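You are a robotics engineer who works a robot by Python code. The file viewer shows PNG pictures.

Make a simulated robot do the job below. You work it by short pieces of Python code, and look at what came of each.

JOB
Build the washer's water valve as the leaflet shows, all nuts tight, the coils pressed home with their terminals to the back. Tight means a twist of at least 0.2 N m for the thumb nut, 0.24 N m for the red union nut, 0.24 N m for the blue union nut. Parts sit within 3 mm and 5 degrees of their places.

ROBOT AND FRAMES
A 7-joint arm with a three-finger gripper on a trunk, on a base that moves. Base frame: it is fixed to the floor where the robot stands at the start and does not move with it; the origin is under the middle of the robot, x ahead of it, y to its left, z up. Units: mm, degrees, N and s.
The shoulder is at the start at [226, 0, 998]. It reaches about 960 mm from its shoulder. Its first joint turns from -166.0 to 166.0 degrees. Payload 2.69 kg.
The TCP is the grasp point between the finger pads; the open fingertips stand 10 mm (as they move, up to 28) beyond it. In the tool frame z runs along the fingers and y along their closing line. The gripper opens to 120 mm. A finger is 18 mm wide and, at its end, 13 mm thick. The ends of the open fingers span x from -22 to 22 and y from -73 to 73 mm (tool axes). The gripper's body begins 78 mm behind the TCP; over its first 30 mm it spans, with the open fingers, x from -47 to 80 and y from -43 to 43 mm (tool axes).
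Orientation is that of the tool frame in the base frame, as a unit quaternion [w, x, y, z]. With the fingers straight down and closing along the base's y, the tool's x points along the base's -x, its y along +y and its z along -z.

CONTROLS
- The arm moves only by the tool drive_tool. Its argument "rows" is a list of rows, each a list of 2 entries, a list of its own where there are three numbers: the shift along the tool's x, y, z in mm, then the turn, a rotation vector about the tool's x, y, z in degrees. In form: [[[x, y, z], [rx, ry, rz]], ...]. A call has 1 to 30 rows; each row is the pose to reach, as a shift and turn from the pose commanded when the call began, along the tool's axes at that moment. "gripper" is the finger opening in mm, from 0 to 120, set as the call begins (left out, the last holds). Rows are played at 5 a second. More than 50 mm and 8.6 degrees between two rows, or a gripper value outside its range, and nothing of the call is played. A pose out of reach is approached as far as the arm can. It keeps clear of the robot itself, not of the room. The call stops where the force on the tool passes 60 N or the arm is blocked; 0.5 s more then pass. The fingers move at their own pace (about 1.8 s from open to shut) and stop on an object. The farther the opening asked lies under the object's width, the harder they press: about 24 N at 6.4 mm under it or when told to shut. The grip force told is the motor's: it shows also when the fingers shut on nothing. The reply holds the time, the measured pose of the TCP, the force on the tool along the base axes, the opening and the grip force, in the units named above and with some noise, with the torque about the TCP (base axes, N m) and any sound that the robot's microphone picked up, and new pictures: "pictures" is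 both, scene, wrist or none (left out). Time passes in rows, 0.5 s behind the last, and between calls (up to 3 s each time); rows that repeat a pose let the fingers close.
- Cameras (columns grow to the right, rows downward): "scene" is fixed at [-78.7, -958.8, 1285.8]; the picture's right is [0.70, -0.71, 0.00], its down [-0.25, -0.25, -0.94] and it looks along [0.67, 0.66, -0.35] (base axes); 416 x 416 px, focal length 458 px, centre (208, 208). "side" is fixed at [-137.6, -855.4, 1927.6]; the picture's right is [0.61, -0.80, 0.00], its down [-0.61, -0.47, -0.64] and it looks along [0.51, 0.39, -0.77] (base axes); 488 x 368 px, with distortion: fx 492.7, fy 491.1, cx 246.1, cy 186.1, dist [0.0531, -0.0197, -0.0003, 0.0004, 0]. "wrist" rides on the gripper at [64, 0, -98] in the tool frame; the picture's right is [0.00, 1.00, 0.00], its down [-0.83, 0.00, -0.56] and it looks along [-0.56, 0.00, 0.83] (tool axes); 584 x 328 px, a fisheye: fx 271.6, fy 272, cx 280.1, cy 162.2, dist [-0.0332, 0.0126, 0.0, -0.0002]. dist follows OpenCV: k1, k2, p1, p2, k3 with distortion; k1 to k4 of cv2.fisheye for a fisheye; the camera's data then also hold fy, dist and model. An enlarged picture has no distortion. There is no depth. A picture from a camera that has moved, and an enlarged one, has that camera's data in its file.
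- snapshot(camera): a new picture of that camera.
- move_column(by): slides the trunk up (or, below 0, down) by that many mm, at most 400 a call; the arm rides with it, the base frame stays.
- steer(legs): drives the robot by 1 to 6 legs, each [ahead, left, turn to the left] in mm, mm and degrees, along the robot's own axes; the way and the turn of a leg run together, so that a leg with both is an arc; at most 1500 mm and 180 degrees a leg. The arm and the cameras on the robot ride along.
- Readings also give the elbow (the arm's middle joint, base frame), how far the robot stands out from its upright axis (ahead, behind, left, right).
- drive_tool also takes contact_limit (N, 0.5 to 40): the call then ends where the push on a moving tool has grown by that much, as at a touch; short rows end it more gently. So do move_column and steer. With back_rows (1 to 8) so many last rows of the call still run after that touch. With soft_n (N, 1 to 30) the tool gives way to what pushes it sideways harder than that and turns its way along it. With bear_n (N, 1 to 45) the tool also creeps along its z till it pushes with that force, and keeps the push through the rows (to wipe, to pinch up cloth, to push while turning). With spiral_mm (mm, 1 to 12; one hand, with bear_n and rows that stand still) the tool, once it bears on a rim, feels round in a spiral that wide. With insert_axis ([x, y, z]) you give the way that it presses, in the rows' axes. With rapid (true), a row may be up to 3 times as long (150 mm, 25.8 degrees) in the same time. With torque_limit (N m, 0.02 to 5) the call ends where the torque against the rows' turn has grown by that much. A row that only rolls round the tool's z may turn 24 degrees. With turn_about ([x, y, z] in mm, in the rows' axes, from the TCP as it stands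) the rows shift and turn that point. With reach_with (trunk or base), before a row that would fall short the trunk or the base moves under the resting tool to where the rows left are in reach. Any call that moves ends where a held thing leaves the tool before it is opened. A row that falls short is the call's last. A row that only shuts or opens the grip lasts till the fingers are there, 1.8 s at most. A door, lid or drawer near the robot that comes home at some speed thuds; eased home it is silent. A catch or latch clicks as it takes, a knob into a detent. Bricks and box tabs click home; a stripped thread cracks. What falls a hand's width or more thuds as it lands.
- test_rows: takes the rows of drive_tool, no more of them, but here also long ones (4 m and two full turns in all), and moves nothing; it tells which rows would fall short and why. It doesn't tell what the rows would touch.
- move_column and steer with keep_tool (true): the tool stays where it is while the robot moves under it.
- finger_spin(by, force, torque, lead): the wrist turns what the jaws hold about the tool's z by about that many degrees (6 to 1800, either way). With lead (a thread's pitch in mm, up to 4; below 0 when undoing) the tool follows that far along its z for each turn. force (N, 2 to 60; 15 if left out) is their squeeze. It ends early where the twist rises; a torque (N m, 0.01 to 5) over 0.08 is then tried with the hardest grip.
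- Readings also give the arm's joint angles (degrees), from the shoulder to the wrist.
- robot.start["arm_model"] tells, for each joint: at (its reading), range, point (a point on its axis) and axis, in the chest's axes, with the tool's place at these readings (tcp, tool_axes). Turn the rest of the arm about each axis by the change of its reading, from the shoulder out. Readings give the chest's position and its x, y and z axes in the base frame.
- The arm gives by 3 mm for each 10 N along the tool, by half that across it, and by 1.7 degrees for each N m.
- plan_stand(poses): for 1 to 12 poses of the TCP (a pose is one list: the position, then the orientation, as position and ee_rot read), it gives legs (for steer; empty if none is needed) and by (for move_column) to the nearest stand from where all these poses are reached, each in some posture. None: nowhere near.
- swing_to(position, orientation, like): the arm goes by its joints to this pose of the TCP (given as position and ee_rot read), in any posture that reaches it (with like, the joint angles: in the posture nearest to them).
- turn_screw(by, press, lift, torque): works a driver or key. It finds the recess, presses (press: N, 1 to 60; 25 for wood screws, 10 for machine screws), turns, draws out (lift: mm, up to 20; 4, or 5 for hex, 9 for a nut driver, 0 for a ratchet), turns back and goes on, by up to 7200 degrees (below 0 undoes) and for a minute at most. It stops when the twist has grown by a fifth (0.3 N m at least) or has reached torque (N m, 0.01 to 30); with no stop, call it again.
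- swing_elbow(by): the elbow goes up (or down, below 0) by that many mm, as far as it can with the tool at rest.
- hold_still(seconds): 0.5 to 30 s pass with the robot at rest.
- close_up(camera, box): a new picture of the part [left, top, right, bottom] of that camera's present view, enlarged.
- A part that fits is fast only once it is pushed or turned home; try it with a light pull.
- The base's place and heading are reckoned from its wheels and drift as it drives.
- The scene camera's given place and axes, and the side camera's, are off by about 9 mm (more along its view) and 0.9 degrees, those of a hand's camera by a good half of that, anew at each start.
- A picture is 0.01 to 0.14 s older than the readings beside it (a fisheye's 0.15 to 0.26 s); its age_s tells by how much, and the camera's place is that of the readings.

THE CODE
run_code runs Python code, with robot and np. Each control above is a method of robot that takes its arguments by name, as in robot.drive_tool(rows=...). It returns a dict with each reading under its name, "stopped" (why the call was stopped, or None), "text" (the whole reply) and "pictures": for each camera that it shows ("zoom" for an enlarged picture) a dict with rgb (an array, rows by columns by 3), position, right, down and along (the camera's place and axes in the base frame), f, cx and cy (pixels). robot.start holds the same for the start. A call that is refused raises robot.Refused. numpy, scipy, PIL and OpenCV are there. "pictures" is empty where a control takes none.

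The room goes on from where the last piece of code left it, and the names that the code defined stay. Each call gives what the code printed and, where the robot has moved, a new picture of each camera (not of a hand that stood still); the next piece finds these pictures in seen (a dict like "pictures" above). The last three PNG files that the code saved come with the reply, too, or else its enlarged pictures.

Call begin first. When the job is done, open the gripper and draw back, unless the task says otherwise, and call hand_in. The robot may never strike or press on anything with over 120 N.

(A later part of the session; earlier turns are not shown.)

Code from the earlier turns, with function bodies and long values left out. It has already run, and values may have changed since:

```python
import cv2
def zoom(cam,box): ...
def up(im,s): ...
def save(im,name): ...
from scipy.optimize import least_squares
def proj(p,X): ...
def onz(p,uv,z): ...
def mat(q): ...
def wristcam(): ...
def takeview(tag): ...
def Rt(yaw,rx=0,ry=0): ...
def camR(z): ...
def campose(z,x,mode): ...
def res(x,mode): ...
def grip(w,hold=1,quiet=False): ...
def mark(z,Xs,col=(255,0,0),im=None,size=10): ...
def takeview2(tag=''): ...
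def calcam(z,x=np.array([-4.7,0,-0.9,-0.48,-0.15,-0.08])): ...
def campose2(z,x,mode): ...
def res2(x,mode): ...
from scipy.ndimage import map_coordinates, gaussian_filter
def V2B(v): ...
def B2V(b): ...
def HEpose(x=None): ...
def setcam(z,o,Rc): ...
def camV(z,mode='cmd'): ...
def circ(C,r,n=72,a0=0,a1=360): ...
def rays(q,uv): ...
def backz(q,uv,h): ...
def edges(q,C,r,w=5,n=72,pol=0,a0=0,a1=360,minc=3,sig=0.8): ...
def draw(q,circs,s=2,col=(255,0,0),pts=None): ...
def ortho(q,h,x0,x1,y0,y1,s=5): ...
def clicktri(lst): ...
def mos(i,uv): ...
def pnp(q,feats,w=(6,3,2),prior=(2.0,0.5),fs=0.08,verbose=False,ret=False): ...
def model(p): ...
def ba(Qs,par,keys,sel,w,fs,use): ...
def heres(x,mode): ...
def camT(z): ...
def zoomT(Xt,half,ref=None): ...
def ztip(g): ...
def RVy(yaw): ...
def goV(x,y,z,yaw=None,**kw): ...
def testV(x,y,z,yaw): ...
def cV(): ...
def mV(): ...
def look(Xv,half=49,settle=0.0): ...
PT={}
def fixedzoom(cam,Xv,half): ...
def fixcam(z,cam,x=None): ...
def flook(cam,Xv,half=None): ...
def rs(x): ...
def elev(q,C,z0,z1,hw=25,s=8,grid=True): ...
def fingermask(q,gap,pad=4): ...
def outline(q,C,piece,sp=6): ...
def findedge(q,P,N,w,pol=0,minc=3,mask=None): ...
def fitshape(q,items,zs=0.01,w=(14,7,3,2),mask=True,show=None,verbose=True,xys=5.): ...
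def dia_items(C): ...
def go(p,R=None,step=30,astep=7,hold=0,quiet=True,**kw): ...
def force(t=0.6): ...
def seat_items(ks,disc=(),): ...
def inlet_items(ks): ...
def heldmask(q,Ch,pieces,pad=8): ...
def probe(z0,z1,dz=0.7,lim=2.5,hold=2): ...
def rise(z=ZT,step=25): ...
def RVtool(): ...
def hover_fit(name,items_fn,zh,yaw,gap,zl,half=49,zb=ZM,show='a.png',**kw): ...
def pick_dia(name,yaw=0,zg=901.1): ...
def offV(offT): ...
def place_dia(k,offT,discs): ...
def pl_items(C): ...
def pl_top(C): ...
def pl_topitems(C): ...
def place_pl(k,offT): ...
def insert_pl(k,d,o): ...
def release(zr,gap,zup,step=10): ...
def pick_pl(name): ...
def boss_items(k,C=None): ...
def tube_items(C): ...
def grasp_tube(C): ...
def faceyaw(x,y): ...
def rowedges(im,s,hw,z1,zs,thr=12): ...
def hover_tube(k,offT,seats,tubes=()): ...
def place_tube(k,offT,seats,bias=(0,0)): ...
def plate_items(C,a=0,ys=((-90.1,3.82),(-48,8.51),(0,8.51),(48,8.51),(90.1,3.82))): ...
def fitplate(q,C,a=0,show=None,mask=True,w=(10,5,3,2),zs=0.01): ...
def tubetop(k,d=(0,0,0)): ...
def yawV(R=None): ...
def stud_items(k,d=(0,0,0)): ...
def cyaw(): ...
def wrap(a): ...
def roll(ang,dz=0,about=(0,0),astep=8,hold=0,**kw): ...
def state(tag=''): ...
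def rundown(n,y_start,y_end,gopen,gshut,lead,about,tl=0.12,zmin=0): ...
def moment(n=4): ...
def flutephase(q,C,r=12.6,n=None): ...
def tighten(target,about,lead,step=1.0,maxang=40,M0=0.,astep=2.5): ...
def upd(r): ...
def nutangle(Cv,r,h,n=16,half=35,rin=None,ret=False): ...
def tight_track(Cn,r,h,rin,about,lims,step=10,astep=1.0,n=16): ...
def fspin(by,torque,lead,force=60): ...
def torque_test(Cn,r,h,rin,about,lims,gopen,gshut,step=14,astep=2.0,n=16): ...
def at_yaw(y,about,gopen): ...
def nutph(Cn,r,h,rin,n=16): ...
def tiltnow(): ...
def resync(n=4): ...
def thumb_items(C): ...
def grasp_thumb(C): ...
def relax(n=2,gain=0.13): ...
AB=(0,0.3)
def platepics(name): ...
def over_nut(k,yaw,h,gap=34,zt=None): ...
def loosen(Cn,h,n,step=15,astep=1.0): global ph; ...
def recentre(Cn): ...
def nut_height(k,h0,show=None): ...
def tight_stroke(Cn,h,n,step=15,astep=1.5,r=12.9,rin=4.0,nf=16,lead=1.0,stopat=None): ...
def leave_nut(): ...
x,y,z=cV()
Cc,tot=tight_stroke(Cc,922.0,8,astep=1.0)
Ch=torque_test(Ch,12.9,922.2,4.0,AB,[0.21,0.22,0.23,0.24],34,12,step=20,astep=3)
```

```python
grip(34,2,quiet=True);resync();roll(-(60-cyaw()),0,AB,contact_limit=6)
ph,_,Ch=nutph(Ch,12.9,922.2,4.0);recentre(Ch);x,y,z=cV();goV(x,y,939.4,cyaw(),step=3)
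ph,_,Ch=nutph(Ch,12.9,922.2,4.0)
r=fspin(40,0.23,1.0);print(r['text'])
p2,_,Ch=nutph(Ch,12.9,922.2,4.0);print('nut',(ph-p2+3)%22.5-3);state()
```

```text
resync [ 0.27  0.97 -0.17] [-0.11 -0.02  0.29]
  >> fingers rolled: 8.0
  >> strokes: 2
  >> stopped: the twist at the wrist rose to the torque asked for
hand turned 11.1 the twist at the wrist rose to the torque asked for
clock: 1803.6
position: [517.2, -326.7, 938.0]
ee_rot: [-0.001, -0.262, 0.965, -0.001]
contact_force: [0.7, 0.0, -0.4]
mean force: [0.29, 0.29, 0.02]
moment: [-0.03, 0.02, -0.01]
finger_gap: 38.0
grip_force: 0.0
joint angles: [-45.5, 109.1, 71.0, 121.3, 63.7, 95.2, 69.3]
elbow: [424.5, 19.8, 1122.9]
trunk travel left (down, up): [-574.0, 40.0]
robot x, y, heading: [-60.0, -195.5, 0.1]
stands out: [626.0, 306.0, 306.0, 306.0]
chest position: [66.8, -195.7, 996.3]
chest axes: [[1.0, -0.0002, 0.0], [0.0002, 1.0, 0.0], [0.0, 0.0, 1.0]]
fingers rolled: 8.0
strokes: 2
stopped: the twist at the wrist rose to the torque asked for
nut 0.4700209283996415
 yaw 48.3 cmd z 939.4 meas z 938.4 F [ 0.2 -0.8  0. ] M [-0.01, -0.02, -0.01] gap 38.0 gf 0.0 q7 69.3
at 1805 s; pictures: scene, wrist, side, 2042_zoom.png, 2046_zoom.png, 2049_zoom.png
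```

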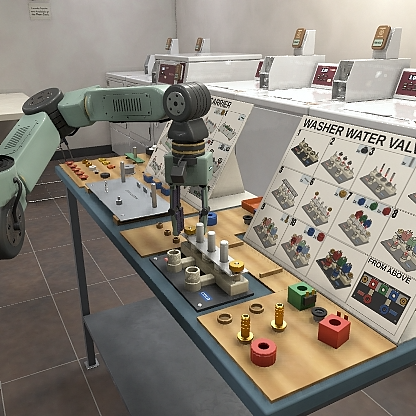

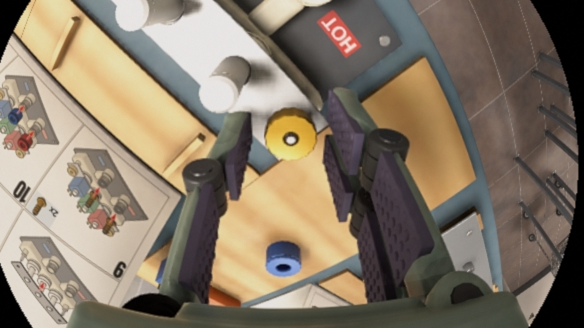

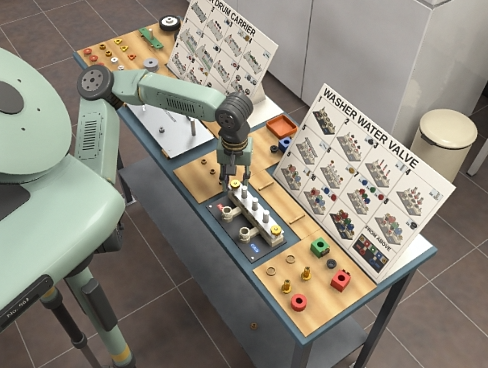

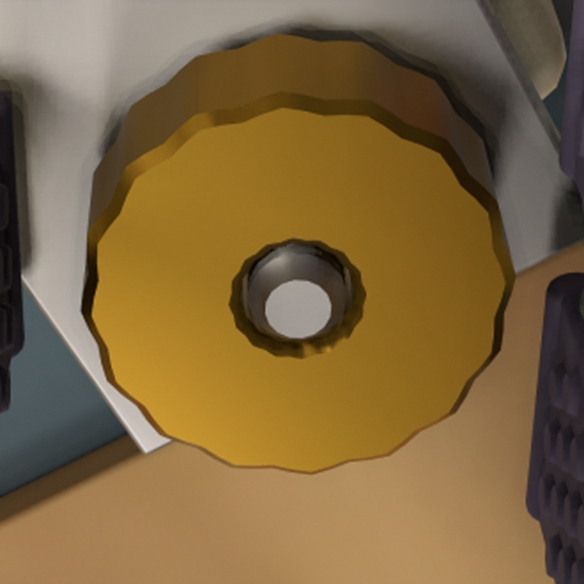

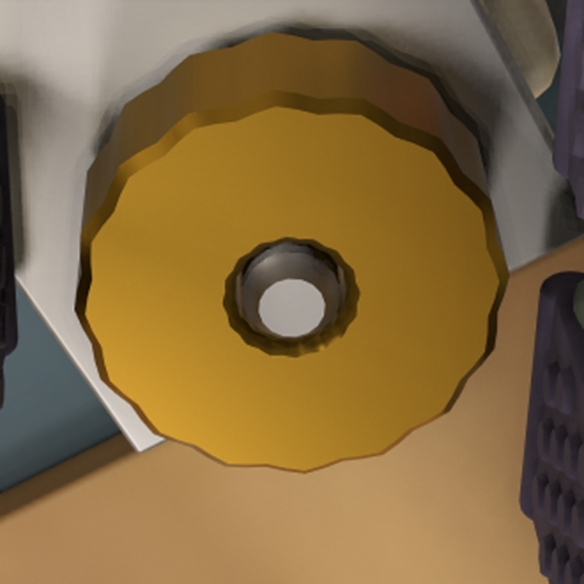

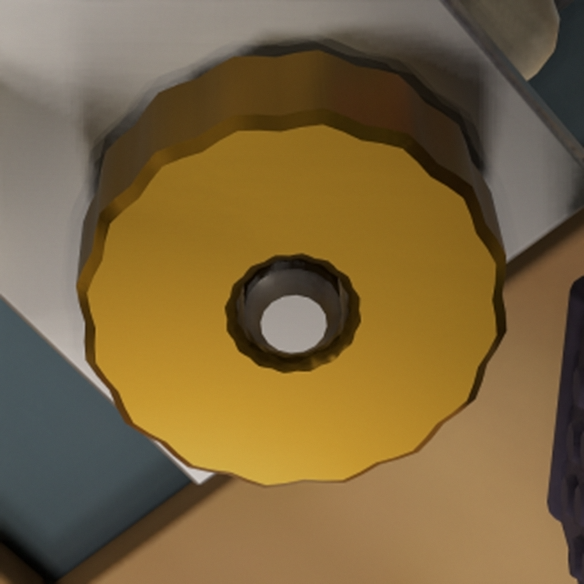

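```python
leave_nut();resync();goV(0,0,1012,130)
Cc=over_nut(-1,190,921.9,gap=34,zt=939.1)
ph,_,Cc=nutph(Cc,12.9,921.9,4.0)
r=fspin(40,0.23,1.0)
p2,_,Cc=nutph(Cc,12.9,921.9,4.0);print('nut',(ph-p2+3)%22.5-3);state()
leave_nut();resync();goV(-10,-10,1030,90);goV(-10,0,1030,0,gripper=100)
platepics('b.png')
```

```text
resync [1.07 0.32 0.4 ] [-0.16  0.03 -0.58]
fit shift [-1.08 -0.23 -0.  ] n 142 inl 0.49 bias px -0.07
fit shift [ 0.28  0.07 -0.  ] n 151 inl 0.5 bias px 0.04
  >> fingers rolled: 19.0
  >> strokes: 2
  >> stopped: the twist at the wrist rose to the torque asked for
hand turned 20.3 the twist at the wrist rose to the torque asked for
nut 2.624513378557605
 yaw -190.3 cmd z 939.0 meas z 938.6 F [-0.6  0.   0.4] M [0.01, 0.0, -0.02] gap 38.1 gf 0.0 q7 -72.8
resync [ 0.37  0.46 -0.9 ] [0.22 0.13 0.04]
at 1848 s; pictures: scene, wrist, side, a.png, b.png
```

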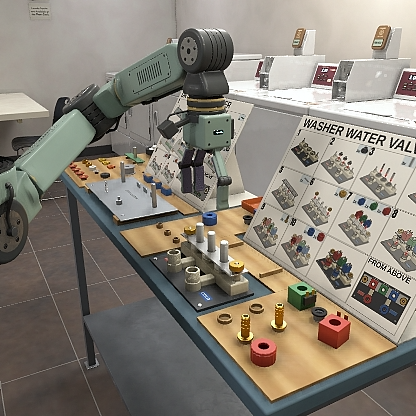

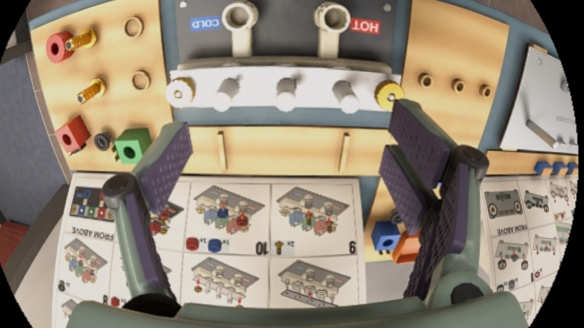

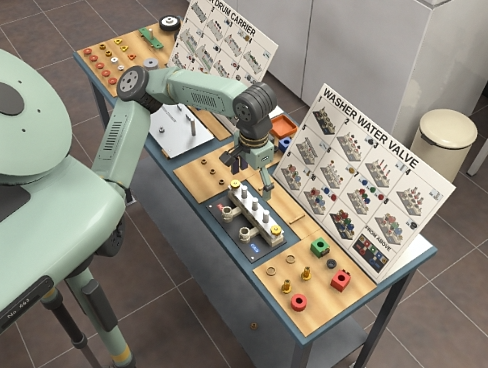

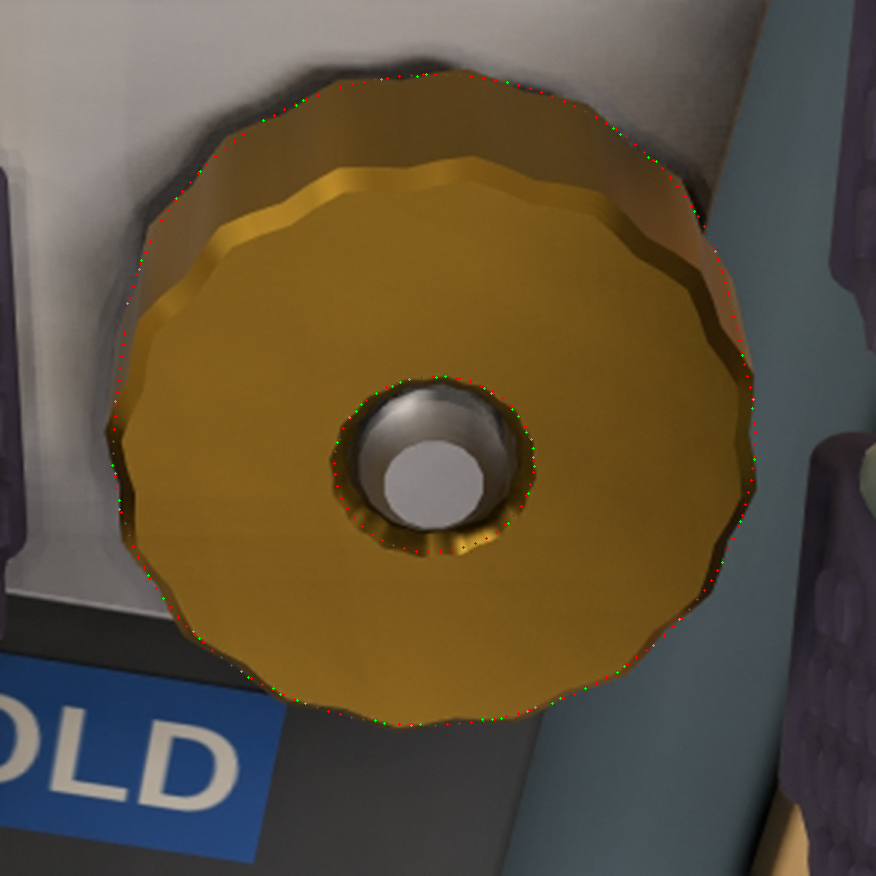

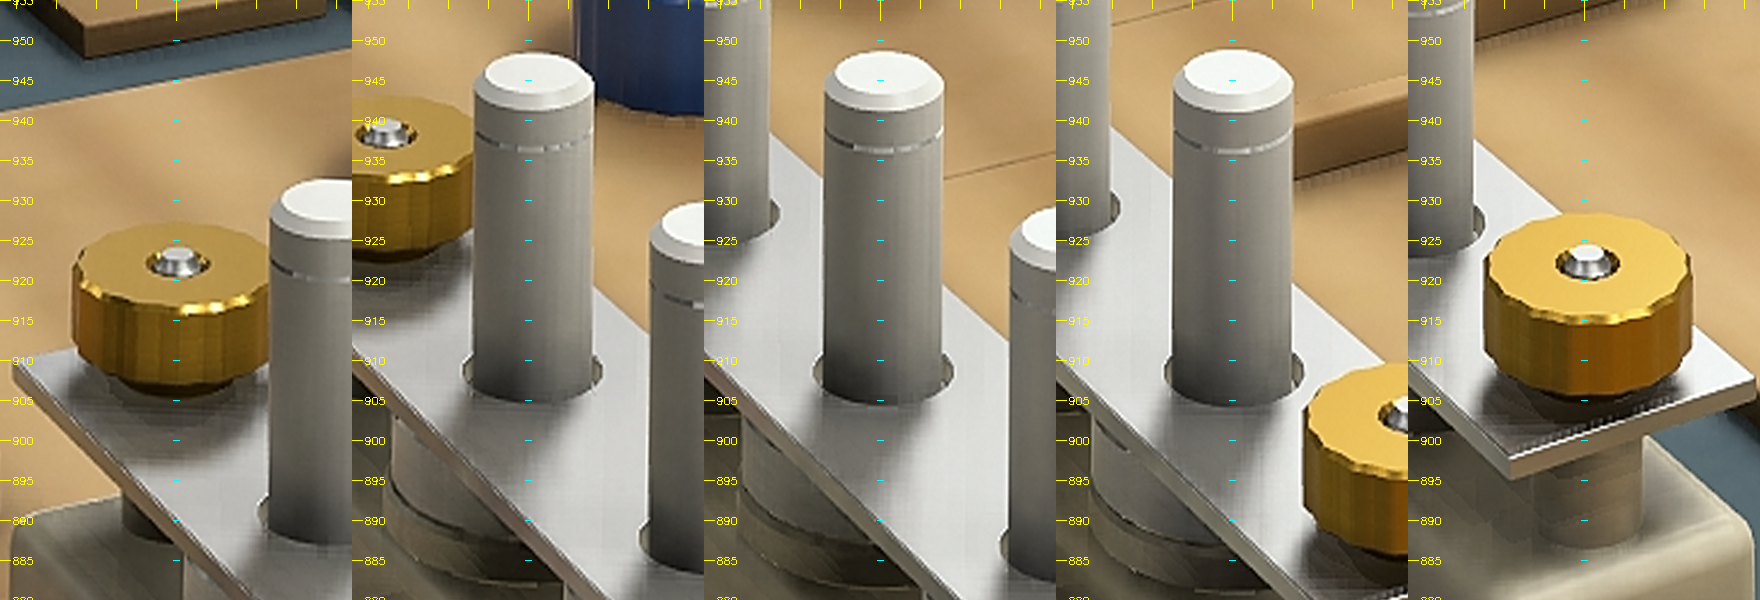

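```python
z1=zoom('scene',[345,260,416,331]);z2=zoom('scene',[300,190,370,260]);z3=zoom('scene',[345,200,416,271])
save(np.hstack([up(z['rgb'],1.3) for z in (z1,z2,z3)]),'a.png')
z4=zoom('wrist',[60,165,170,275]);z5=zoom('wrist',[180,170,360,280])
save(np.hstack([up(z4['rgb'],1.2)[::-1,::-1]]),'b.png');save(up(z5['rgb'],1.6)[::-1,::-1],'c.png')
```

```text
at 1848 s; pictures: a.png, b.png, c.png
```

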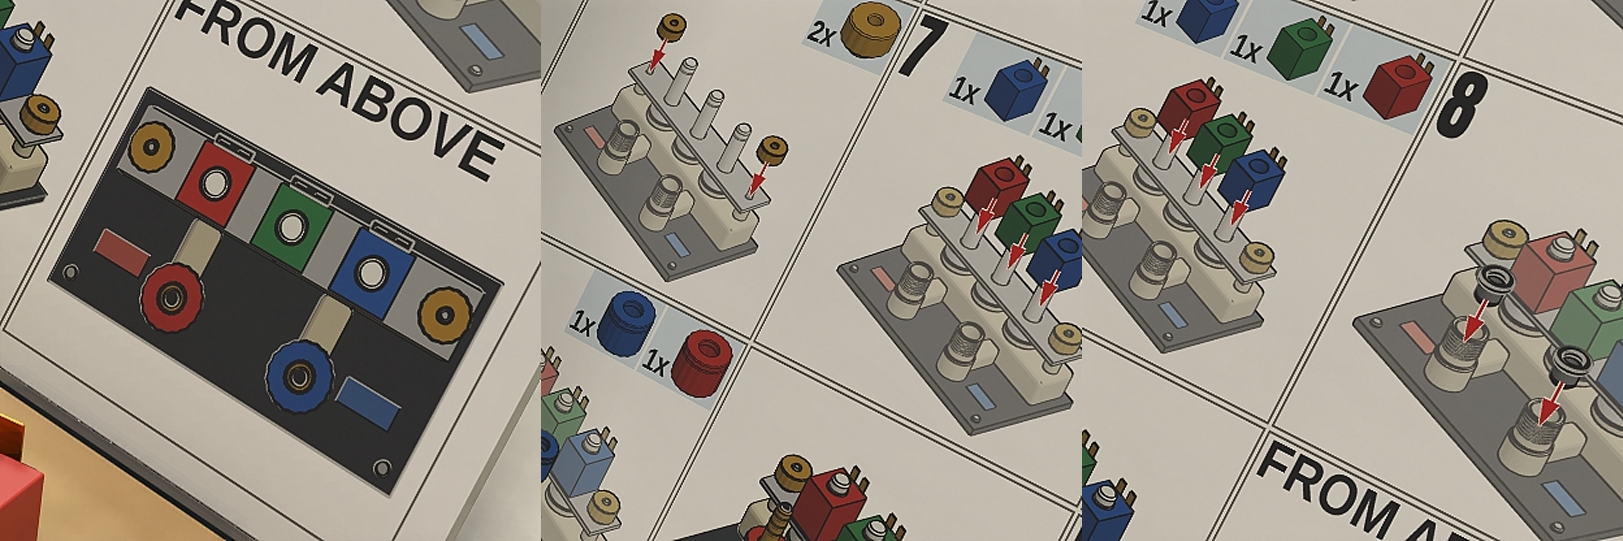

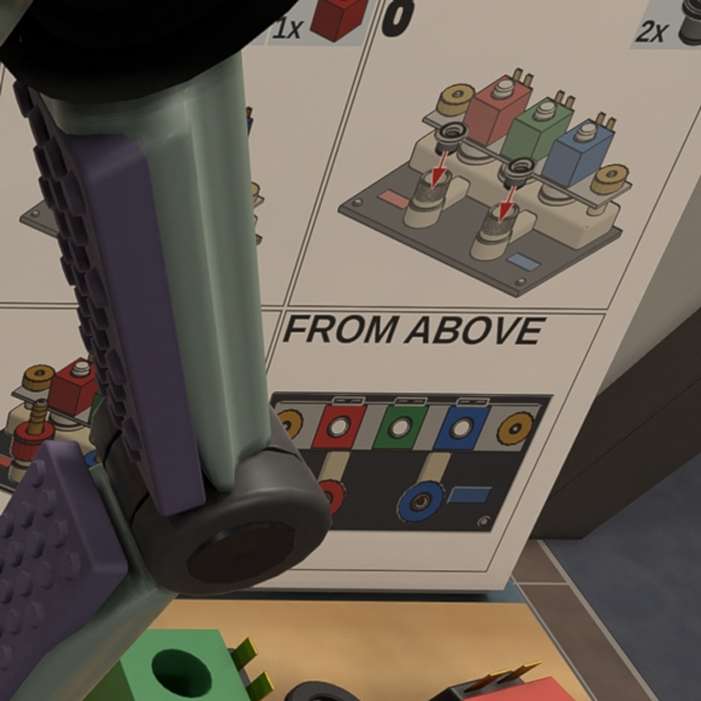

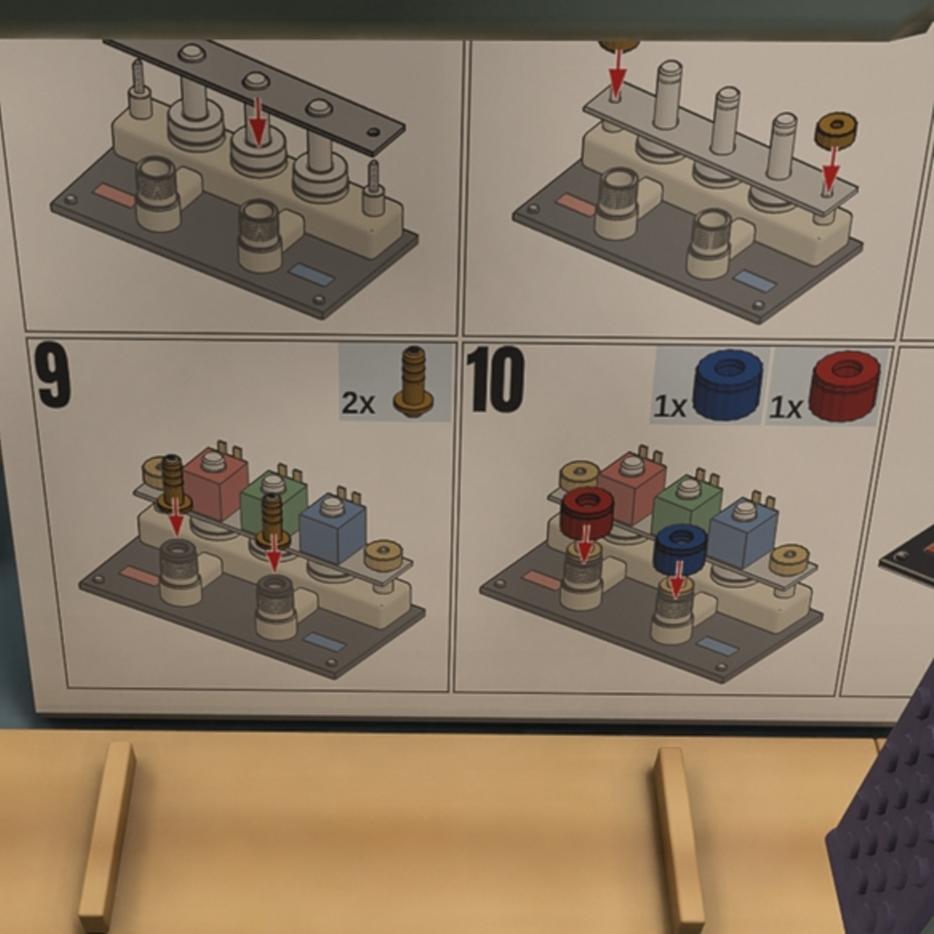

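```python
p=PT['gcoil']
print(testV(p[0],p[1],1012,90),testV(p[0],p[1],911,90))
goV(40,-120,1012,60,gripper=48);goV(p[0],p[1],1012,90)
goV(p[0],p[1],955,90,step=15,contact_limit=6)
qg=look([p[0],p[1],888],55,1.0);save(up(qg['rgb'],1.5),'a.png')
qs=flook('scene',(p[0],p[1],885));qd=flook('side',(p[0],p[1],885))
save(np.hstack([up(qs['rgb'],1.7)[:624],up(qd['rgb'],1.7)[:624]]),'b.png');state()
```

```text
every row is in reach every row is in reach
 yaw 89.7 cmd z 955.0 meas z 955.4 F [-0.8 -0.2 -0.5] M [0.01, 0.02, 0.0] gap 48.3 gf 0.0 q7 15.2
at 1855 s; pictures: scene, wrist, side, a.png, b.png
```

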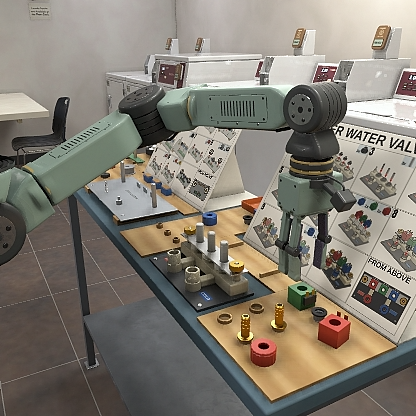

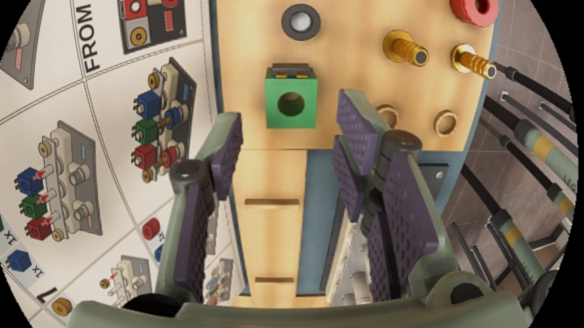

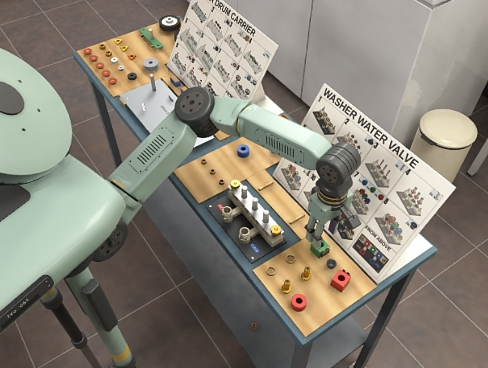

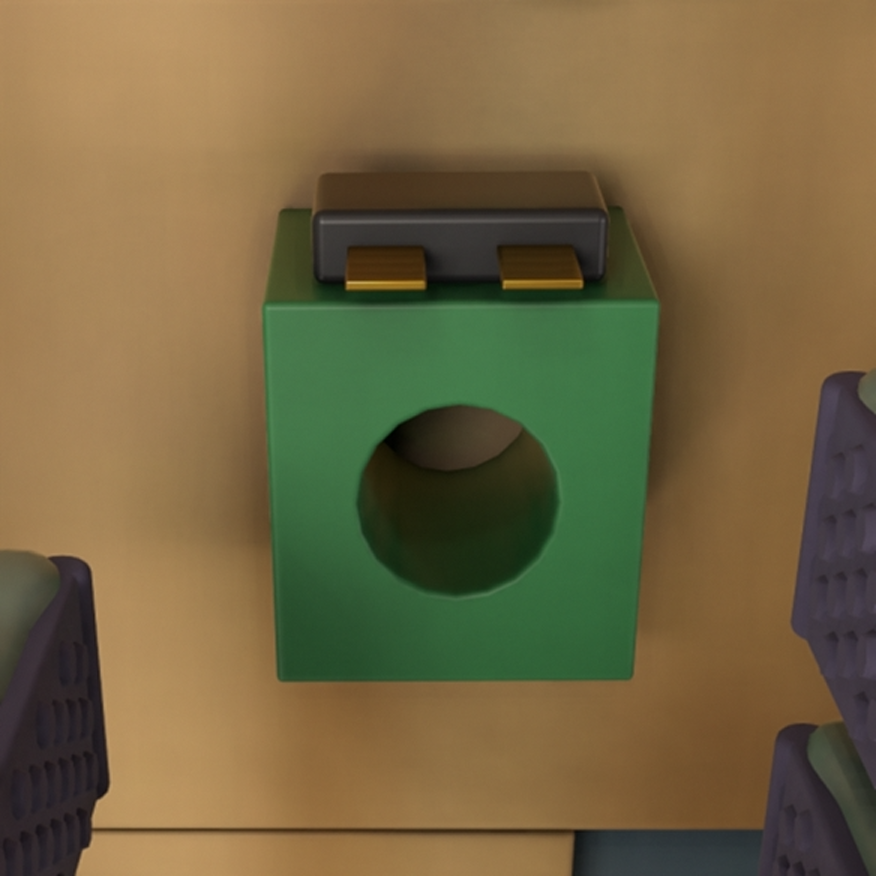

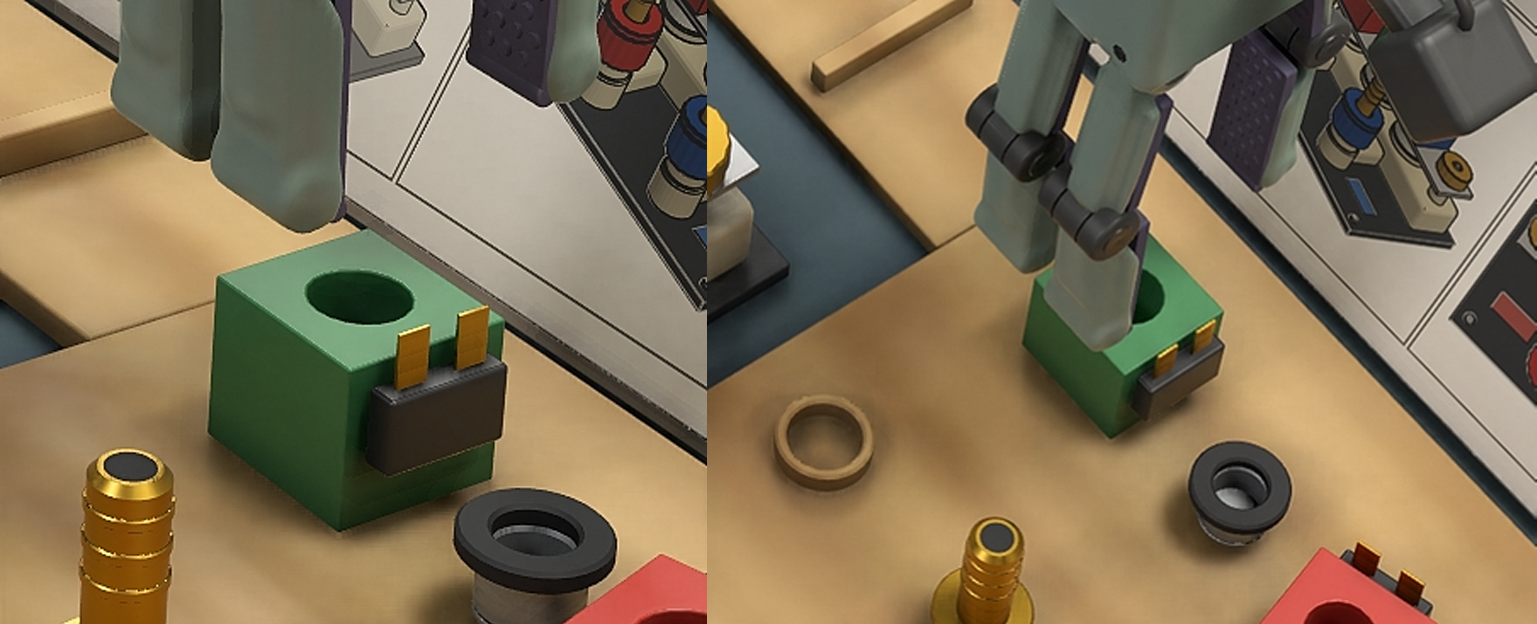

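```python
def coilpts(P,dims,n=14):
    """P=(x,y,z,phi): phi = direction of terminals in V (deg). returns points, outward normals (3D)"""
    a,b,r=dims;c,s=np.cos(np.radians(P[3])),np.sin(np.radians(P[3]));ex=np.array([c,s,0]);ey=np.array([-s,c,0]);C=np.array(P[:3])
    t=np.linspace(-.88,.88,n)[:,None];X=[];N=[];T=[]
    for u,v,hu,hv in((ex,ey,a,b),(-ex,ey,a,b),(ey,ex,b,a),(-ey,ex,b,a)):
        X.append(C+u*hu+t*v*hv);N.append(np.tile(u,(n,1)));T.append(np.tile(v,(n,1)))
    an=np.radians(np.arange(0,360,10))[:,None];u=np.cos(an)*ex+np.sin(an)*ey
    X.append(C+r*u);N.append(u);T.append(-np.sin(an)*ex+np.cos(an)*ey)
    return np.vstack(X),np.vstack(N),np.vstack(T)
CD=[16.,16.,8.5]
def fitcoil(q,P,free='xyp',w=(20,10,5,3,2),show=None,mask=True,dims=None):
    P=np.array(P,float);dims=np.array(dims or CD,float);m=fingermask(q,q['gap'],2) if (mask and 'gap' in q) else None
    v0=np.r_[P,dims];idx=[i for i,k in enumerate('xyzpabr') if k in free]
    def full(v): u=v0.copy();u[idx]=v;return u
    v=v0[idx]
    for ww in w:
        u=full(v);X,N,T=coilpts(u[:4],u[4:]);uv=proj(q,X);t=proj(q,X+.1*T)-uv;n=np.c_[t[:,1],-t[:,0]];n/=np.linalg.norm(n,axis=1)[:,None]
        E,ok=findedge(q,uv,n,ww,0,mask=m)
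        rs=lambda v:((proj(q,coilpts(full(v)[:4],full(v)[4:])[0])-E)*n).sum(1)[ok]
        s=least_squares(rs,v,loss='cauchy',f_scale=max(.7,ww/4));v=s.x
    u=full(v);print('coil',u.round(2),'n',ok.sum(),'inl',(abs(s.fun)<1).mean().round(2))
    if show:
        sc=1.5;im=up(q['rgb'],sc).copy()
        for p in (proj(q,coilpts(u[:4],u[4:])[0])+.5)*sc-.5: cv2.circle(im,(int(round(p[0])),int(round(p[1]))),2,(255,255,0),-1)
        save(im,show)
    return u[:4]
Pg=fitcoil(qg,[p[0],p[1],896,-90],'xypabr',show='a.png')
Pg2=fitcoil(qg,Pg,'xyzp')
Pg3=fitcoil(qs,Pg,'xyp',w=(12,6,3,2),show='b.png')
for nm,uv in dict(tabL0=(346,288),tabL1=(426,288),tabR0=(502,288),tabR1=(583,288)).items(): print(nm,onz(qg,np.array(uv)/1.5,904).round(1))
for nm,uv in dict(blk0=(314,212),blk1=(608,212),blk2=(316,283)).items(): print(nm,onz(qg,np.array(uv)/1.5,893).round(1))
```

```text
coil [  72.88 -175.82  896.    -89.46   16.73   15.86    8.49] n 92 inl 0.99
coil [  72.83 -175.38  894.87  -89.46   16.     16.      8.5 ] n 64 inl 0.98
coil [  74.61 -176.25  896.    -86.46   16.     16.      8.5 ] n 67 inl 0.87
tabL0 [  81.9 -196.1  904. ]
tabL1 [  75.9 -196.1  904. ]
tabR0 [  70.2 -196.1  904. ]
tabR1 [  64.1 -196.1  904. ]
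blk0 [  84.6 -198.8  893. ]
blk1 [  61.4 -198.8  893. ]
blk2 [  84.6 -193.3  893. ]
at 1855 s; pictures: a.png, b.png
```

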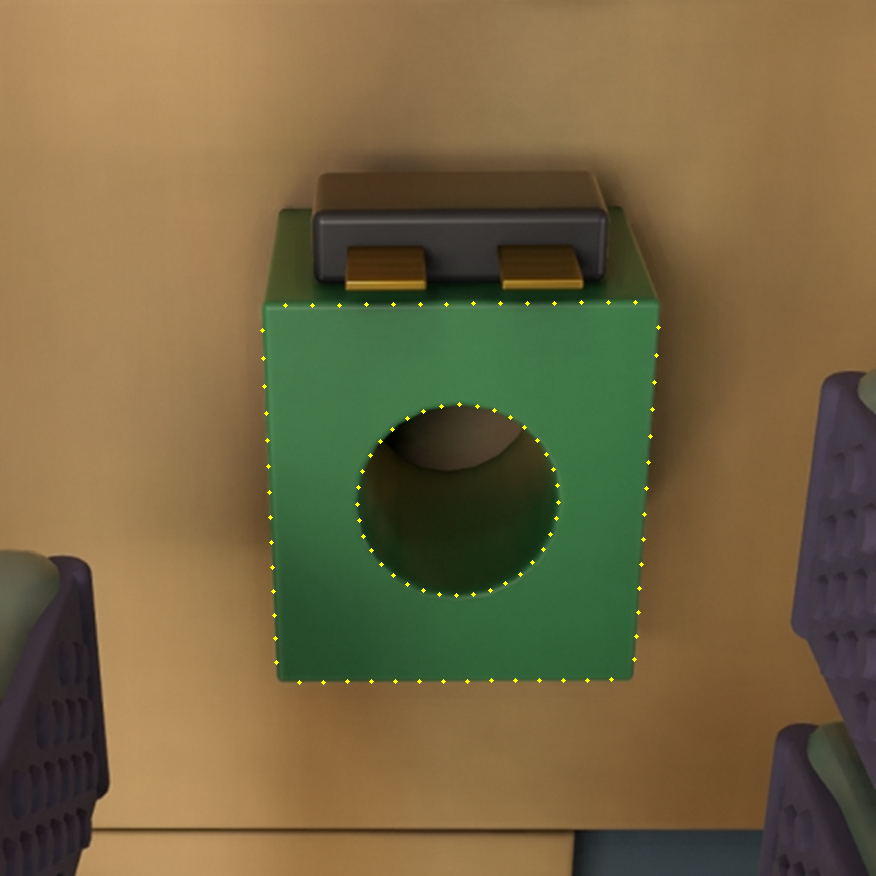

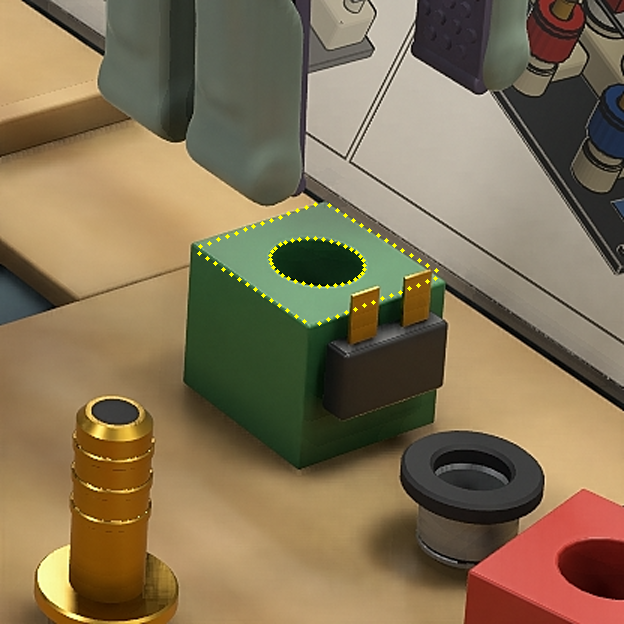

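```python
CD=[16.87,16.0,8.56]
def grasp_coil(P,yaw,gap=42,depth=13.5):
    ex=np.array([np.cos(np.radians(P[3])),np.sin(np.radians(P[3]))])
    dy=wrap(P[3]-yaw);dy=dy if abs(dy)<90 else wrap(dy+180);yaw=yaw+dy
    goV(P[0],P[1],935,yaw,step=10,gripper=gap,contact_limit=5)
    q=look([P[0],P[1],P[2]-3],50,1.0);P=fitcoil(q,P,'xyzp',w=(14,7,3,2))
    zt=P[2]-depth+28
    r=goV(P[0],P[1],zt,yaw,step=6,contact_limit=4)
    if r['stopped']: state('stopped');return P
    q=look([P[0],P[1],P[2]-3],55,1.0);P=fitcoil(q,P,'xyp',w=(14,7,3,2),show='a.png')
    dy=wrap(P[3]-yaw);dy=dy if abs(dy)<90 else wrap(dy+180);yaw=yaw+dy
    goV(P[0],P[1],zt,yaw,step=3);grip(31,3,quiet=True);grip(20,4,quiet=True);state('gripped')
    return P
Pg=grasp_coil(np.array([72.85,-175.5,895.2,-89.5]),90)
def heldcoil(Pguess,show='b.png',free='xyzp'):
    q=look([Pguess[0],Pguess[1],Pguess[2]-3],55,1.0);P=fitcoil(q,Pguess,free,w=(14,7,3,2),show=show)
    oT=RVtool().T@(P[:3]-cV());dphi=wrap(P[3]-cyaw());print('in tool',oT.round(2),'dphi',round(dphi,2));return oT,dphi
F0=force(0.6);x,y,z=cV();goV(x,y,z+20,step=5);print('F',F0,force(0.8))
oT,dphi=heldcoil(Pg+[0,0,20,0])
```

```text
coil [  72.52 -175.03  895.63  -89.49   16.87   16.      8.56] n 91 inl 0.91
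coil [  72.72 -175.55  895.63  -89.56   16.87   16.      8.56] n 88 inl 0.94
gripped yaw -269.9 cmd z 910.1 meas z 909.6 F [-0.6  0.2  0.5] M [-0.01, 0.01, -0.04] gap 32.1 gf 22.4 q7 13.2
F [0.14 1.2  0.2 ] [-1.52 -0.18 -1.3 ]
coil [  72.88 -175.54  915.59  -89.74   16.87   16.      8.56] n 64 inl 0.89
in tool [-0.   -0.16 14.54] dphi 179.82
at 1867 s; pictures: scene, wrist, side, a.png, b.png
```

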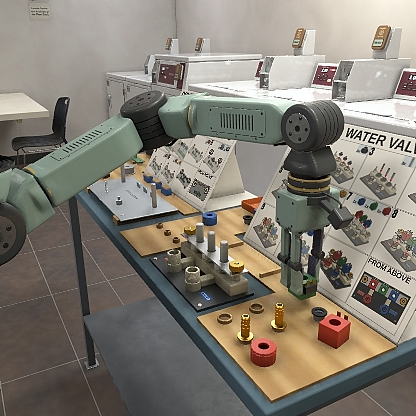

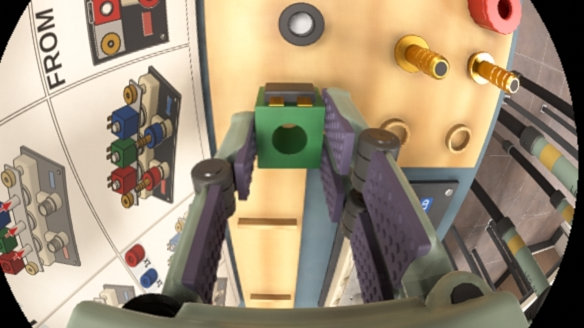

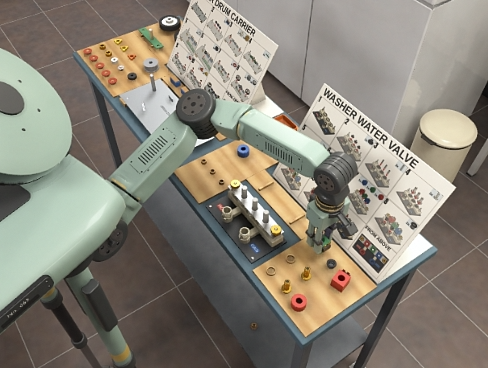

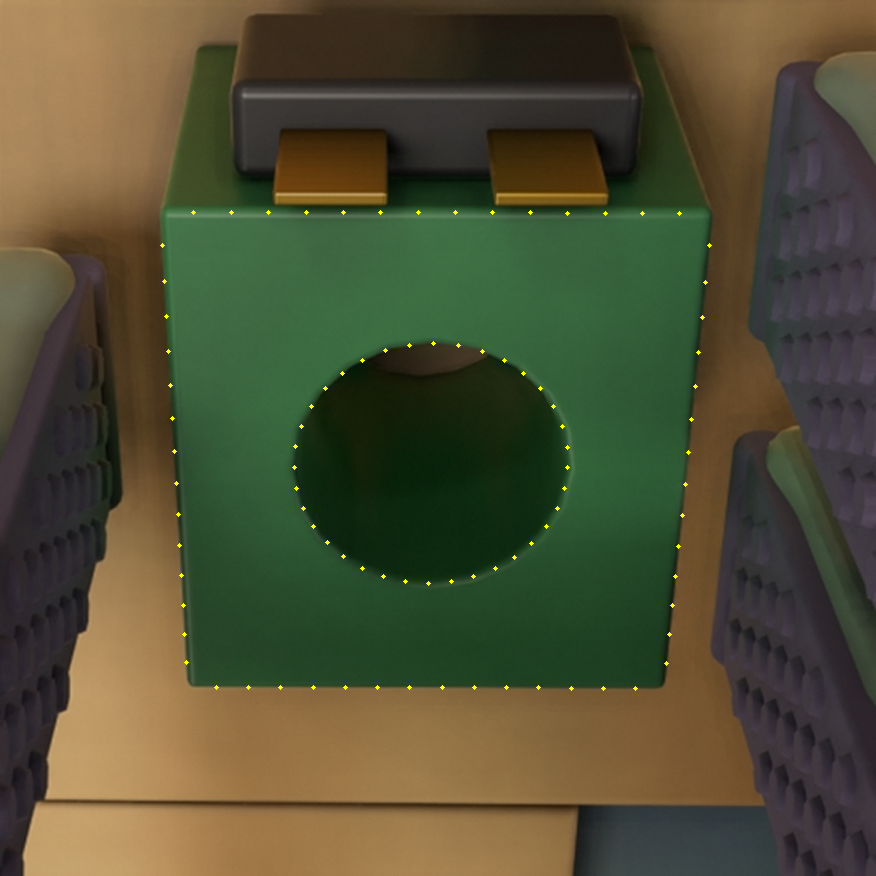

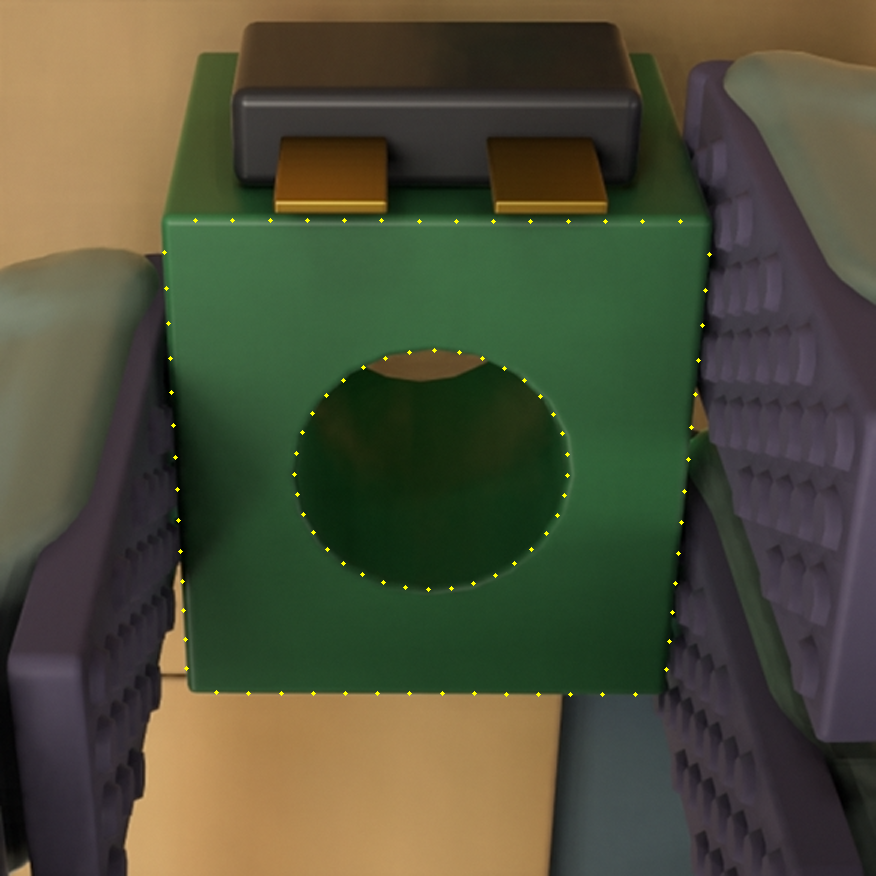

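```python
rise();goV(20,-100,1012,135);yw=wrap(-dphi)%360;goV(-25,0,1012,yw)
goV(-25,0,997,step=8,contact_limit=4)
q=look([0,0,945],35,1.0);d=fitshape(q,tubetop(0),w=(30,14,6,3,2),show='a.png');Tg=np.array([0,0,945.2])+d
o=offV(oT);goV(Tg[0]-o[0],Tg[1]-o[1],945.2+44.6+4,step=8,contact_limit=4);upd(robot.hold_still(seconds=1))
qs=flook('scene',(0,0,950));qd=flook('side',(0,0,950))
save(np.hstack([elev(qs,(0,0,0),915,990,35,9),elev(qd,(0,0,0),915,990,35,9)]),'b.png');state()
```

```text
fit shift [-0.31 -0.79  0.  ] n 20 inl 0.7 bias px 0.04
 yaw -180.2 cmd z 993.8 meas z 993.2 F [-0.8  0.4 -0.7] M [-0.02, 0.01, 0.01] gap 32.1 gf 23.1 q7 -72.7
at 1876 s; pictures: scene, wrist, side, a.png, b.png
```

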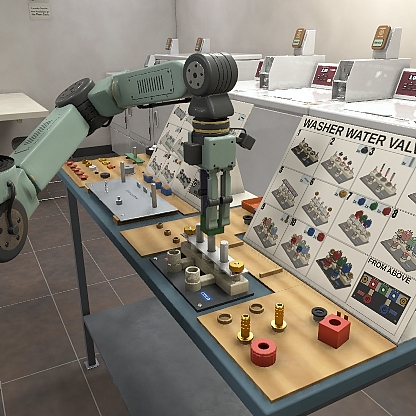

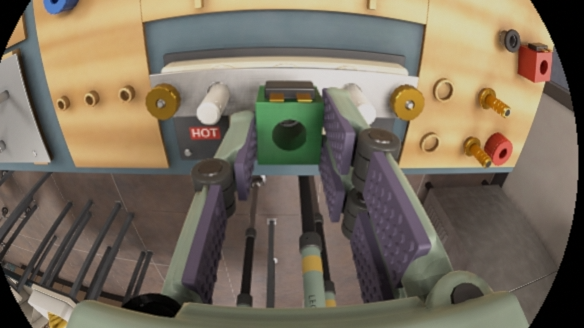

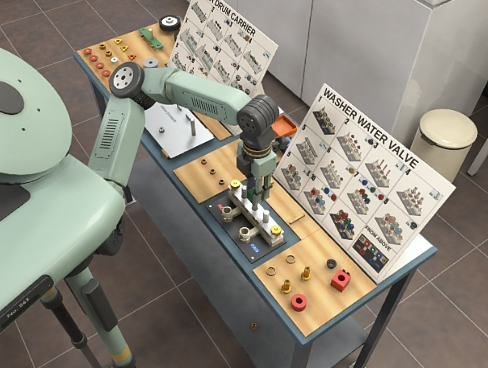

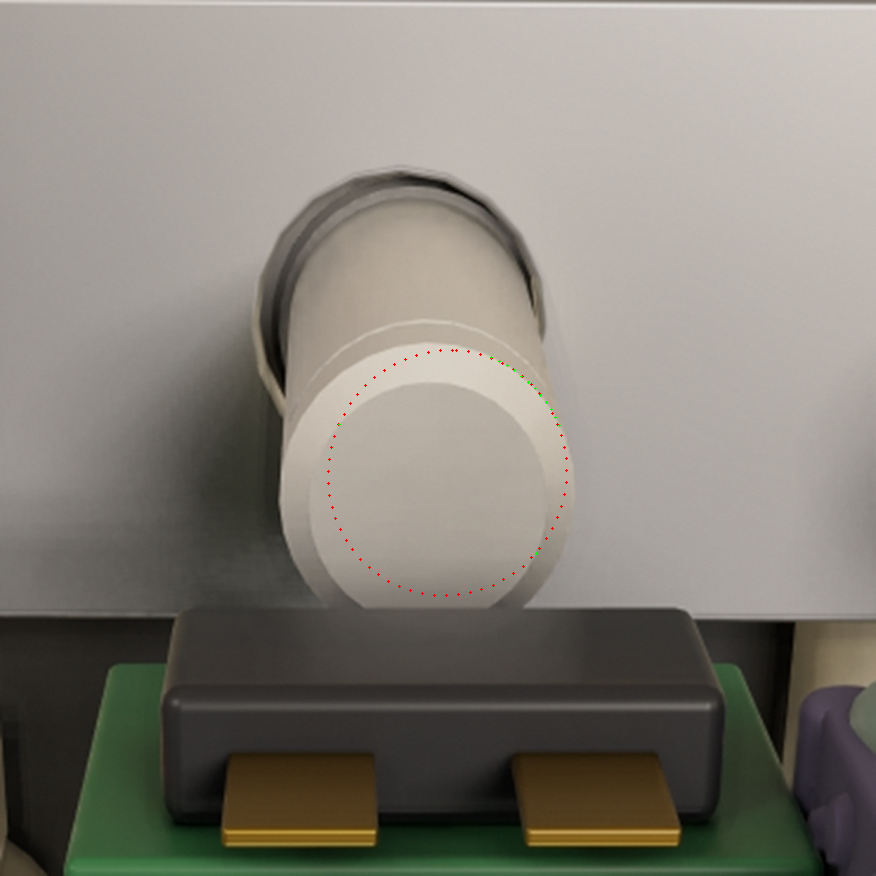

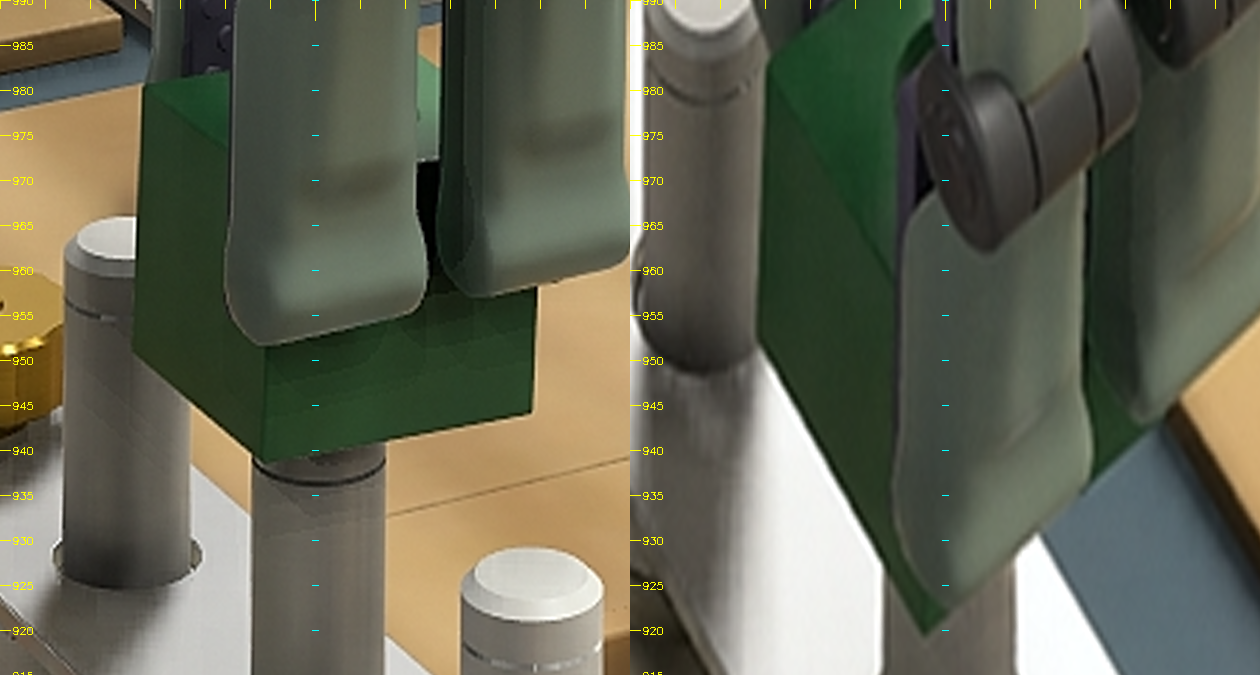

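```python
def tube_top_items(C): return [(C,[(6.0,0)],0),(C,[(7.45,-2.2)],0)]
def gridfit(q,items_fn,C,R=3.5,st=0.35,mask=None):
    """coarse search on edge strength, for a start of fitshape"""
    G=gaussian_filter(q['rgb'].astype(np.float32),(1.5,1.5,0));gx=np.gradient(G,axis=1);gy=np.gradient(G,axis=0)
    XN=[outline(q,np.array(c,float),pc) for c,pc,pol in items_fn(np.array(C,float))];X=np.vstack([a for a,b in XN]);N=np.vstack([b for a,b in XN])
    best=(-1,None)
    for dx in np.arange(-R,R+.01,st):
        for dy in np.arange(-R,R+.01,st):
            uv=proj(q,X+[dx,dy,0]);c=[uv[:,1],uv[:,0]]
            g=np.sqrt(sum((map_coordinates(gx[...,k],c,order=1)*N[:,0]+map_coordinates(gy[...,k],c,order=1)*N[:,1])**2 for k in range(3)))
            g=np.minimum(g,6)
            if mask is not None: g=g*(map_coordinates(mask,c,order=0)==0)
            if g.sum()>best[0]: best=(g.sum(),np.array([dx,dy,0]))
    return np.array(C,float)+best[1]
C=gridfit(q,tube_top_items,[0,0,945.2]);print(C)
Tg=C+fitshape(q,tube_top_items(C),w=(4,3,2),show='a.png');print(Tg)
o=offV(oT);goV(Tg[0]-o[0],Tg[1]-o[1],cV()[2],step=3)
probe(991,984,1.5,lim=2.5)
```

```text
[ -1.75   0.   945.2 ]
fit shift [-0.1   0.14  0.  ] n 116 inl 0.89 bias px -0.17
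[ -1.85   0.14 945.2 ]
z 991.0 meas 990.1 F [ 0.4  0.9 -1.3]
z 989.5 meas 988.4 F [ 1.   0.3 -0.4]
z 988.0 meas 987.1 F [0.3 0.3 0.3]
z 986.5 meas 985.6 F [ 0.7  0.8 -0.4]
z 985.0 meas 984.1 F [-0.5  0.6 -0.2]
at 1880 s; pictures: scene, wrist, side, a.png
```

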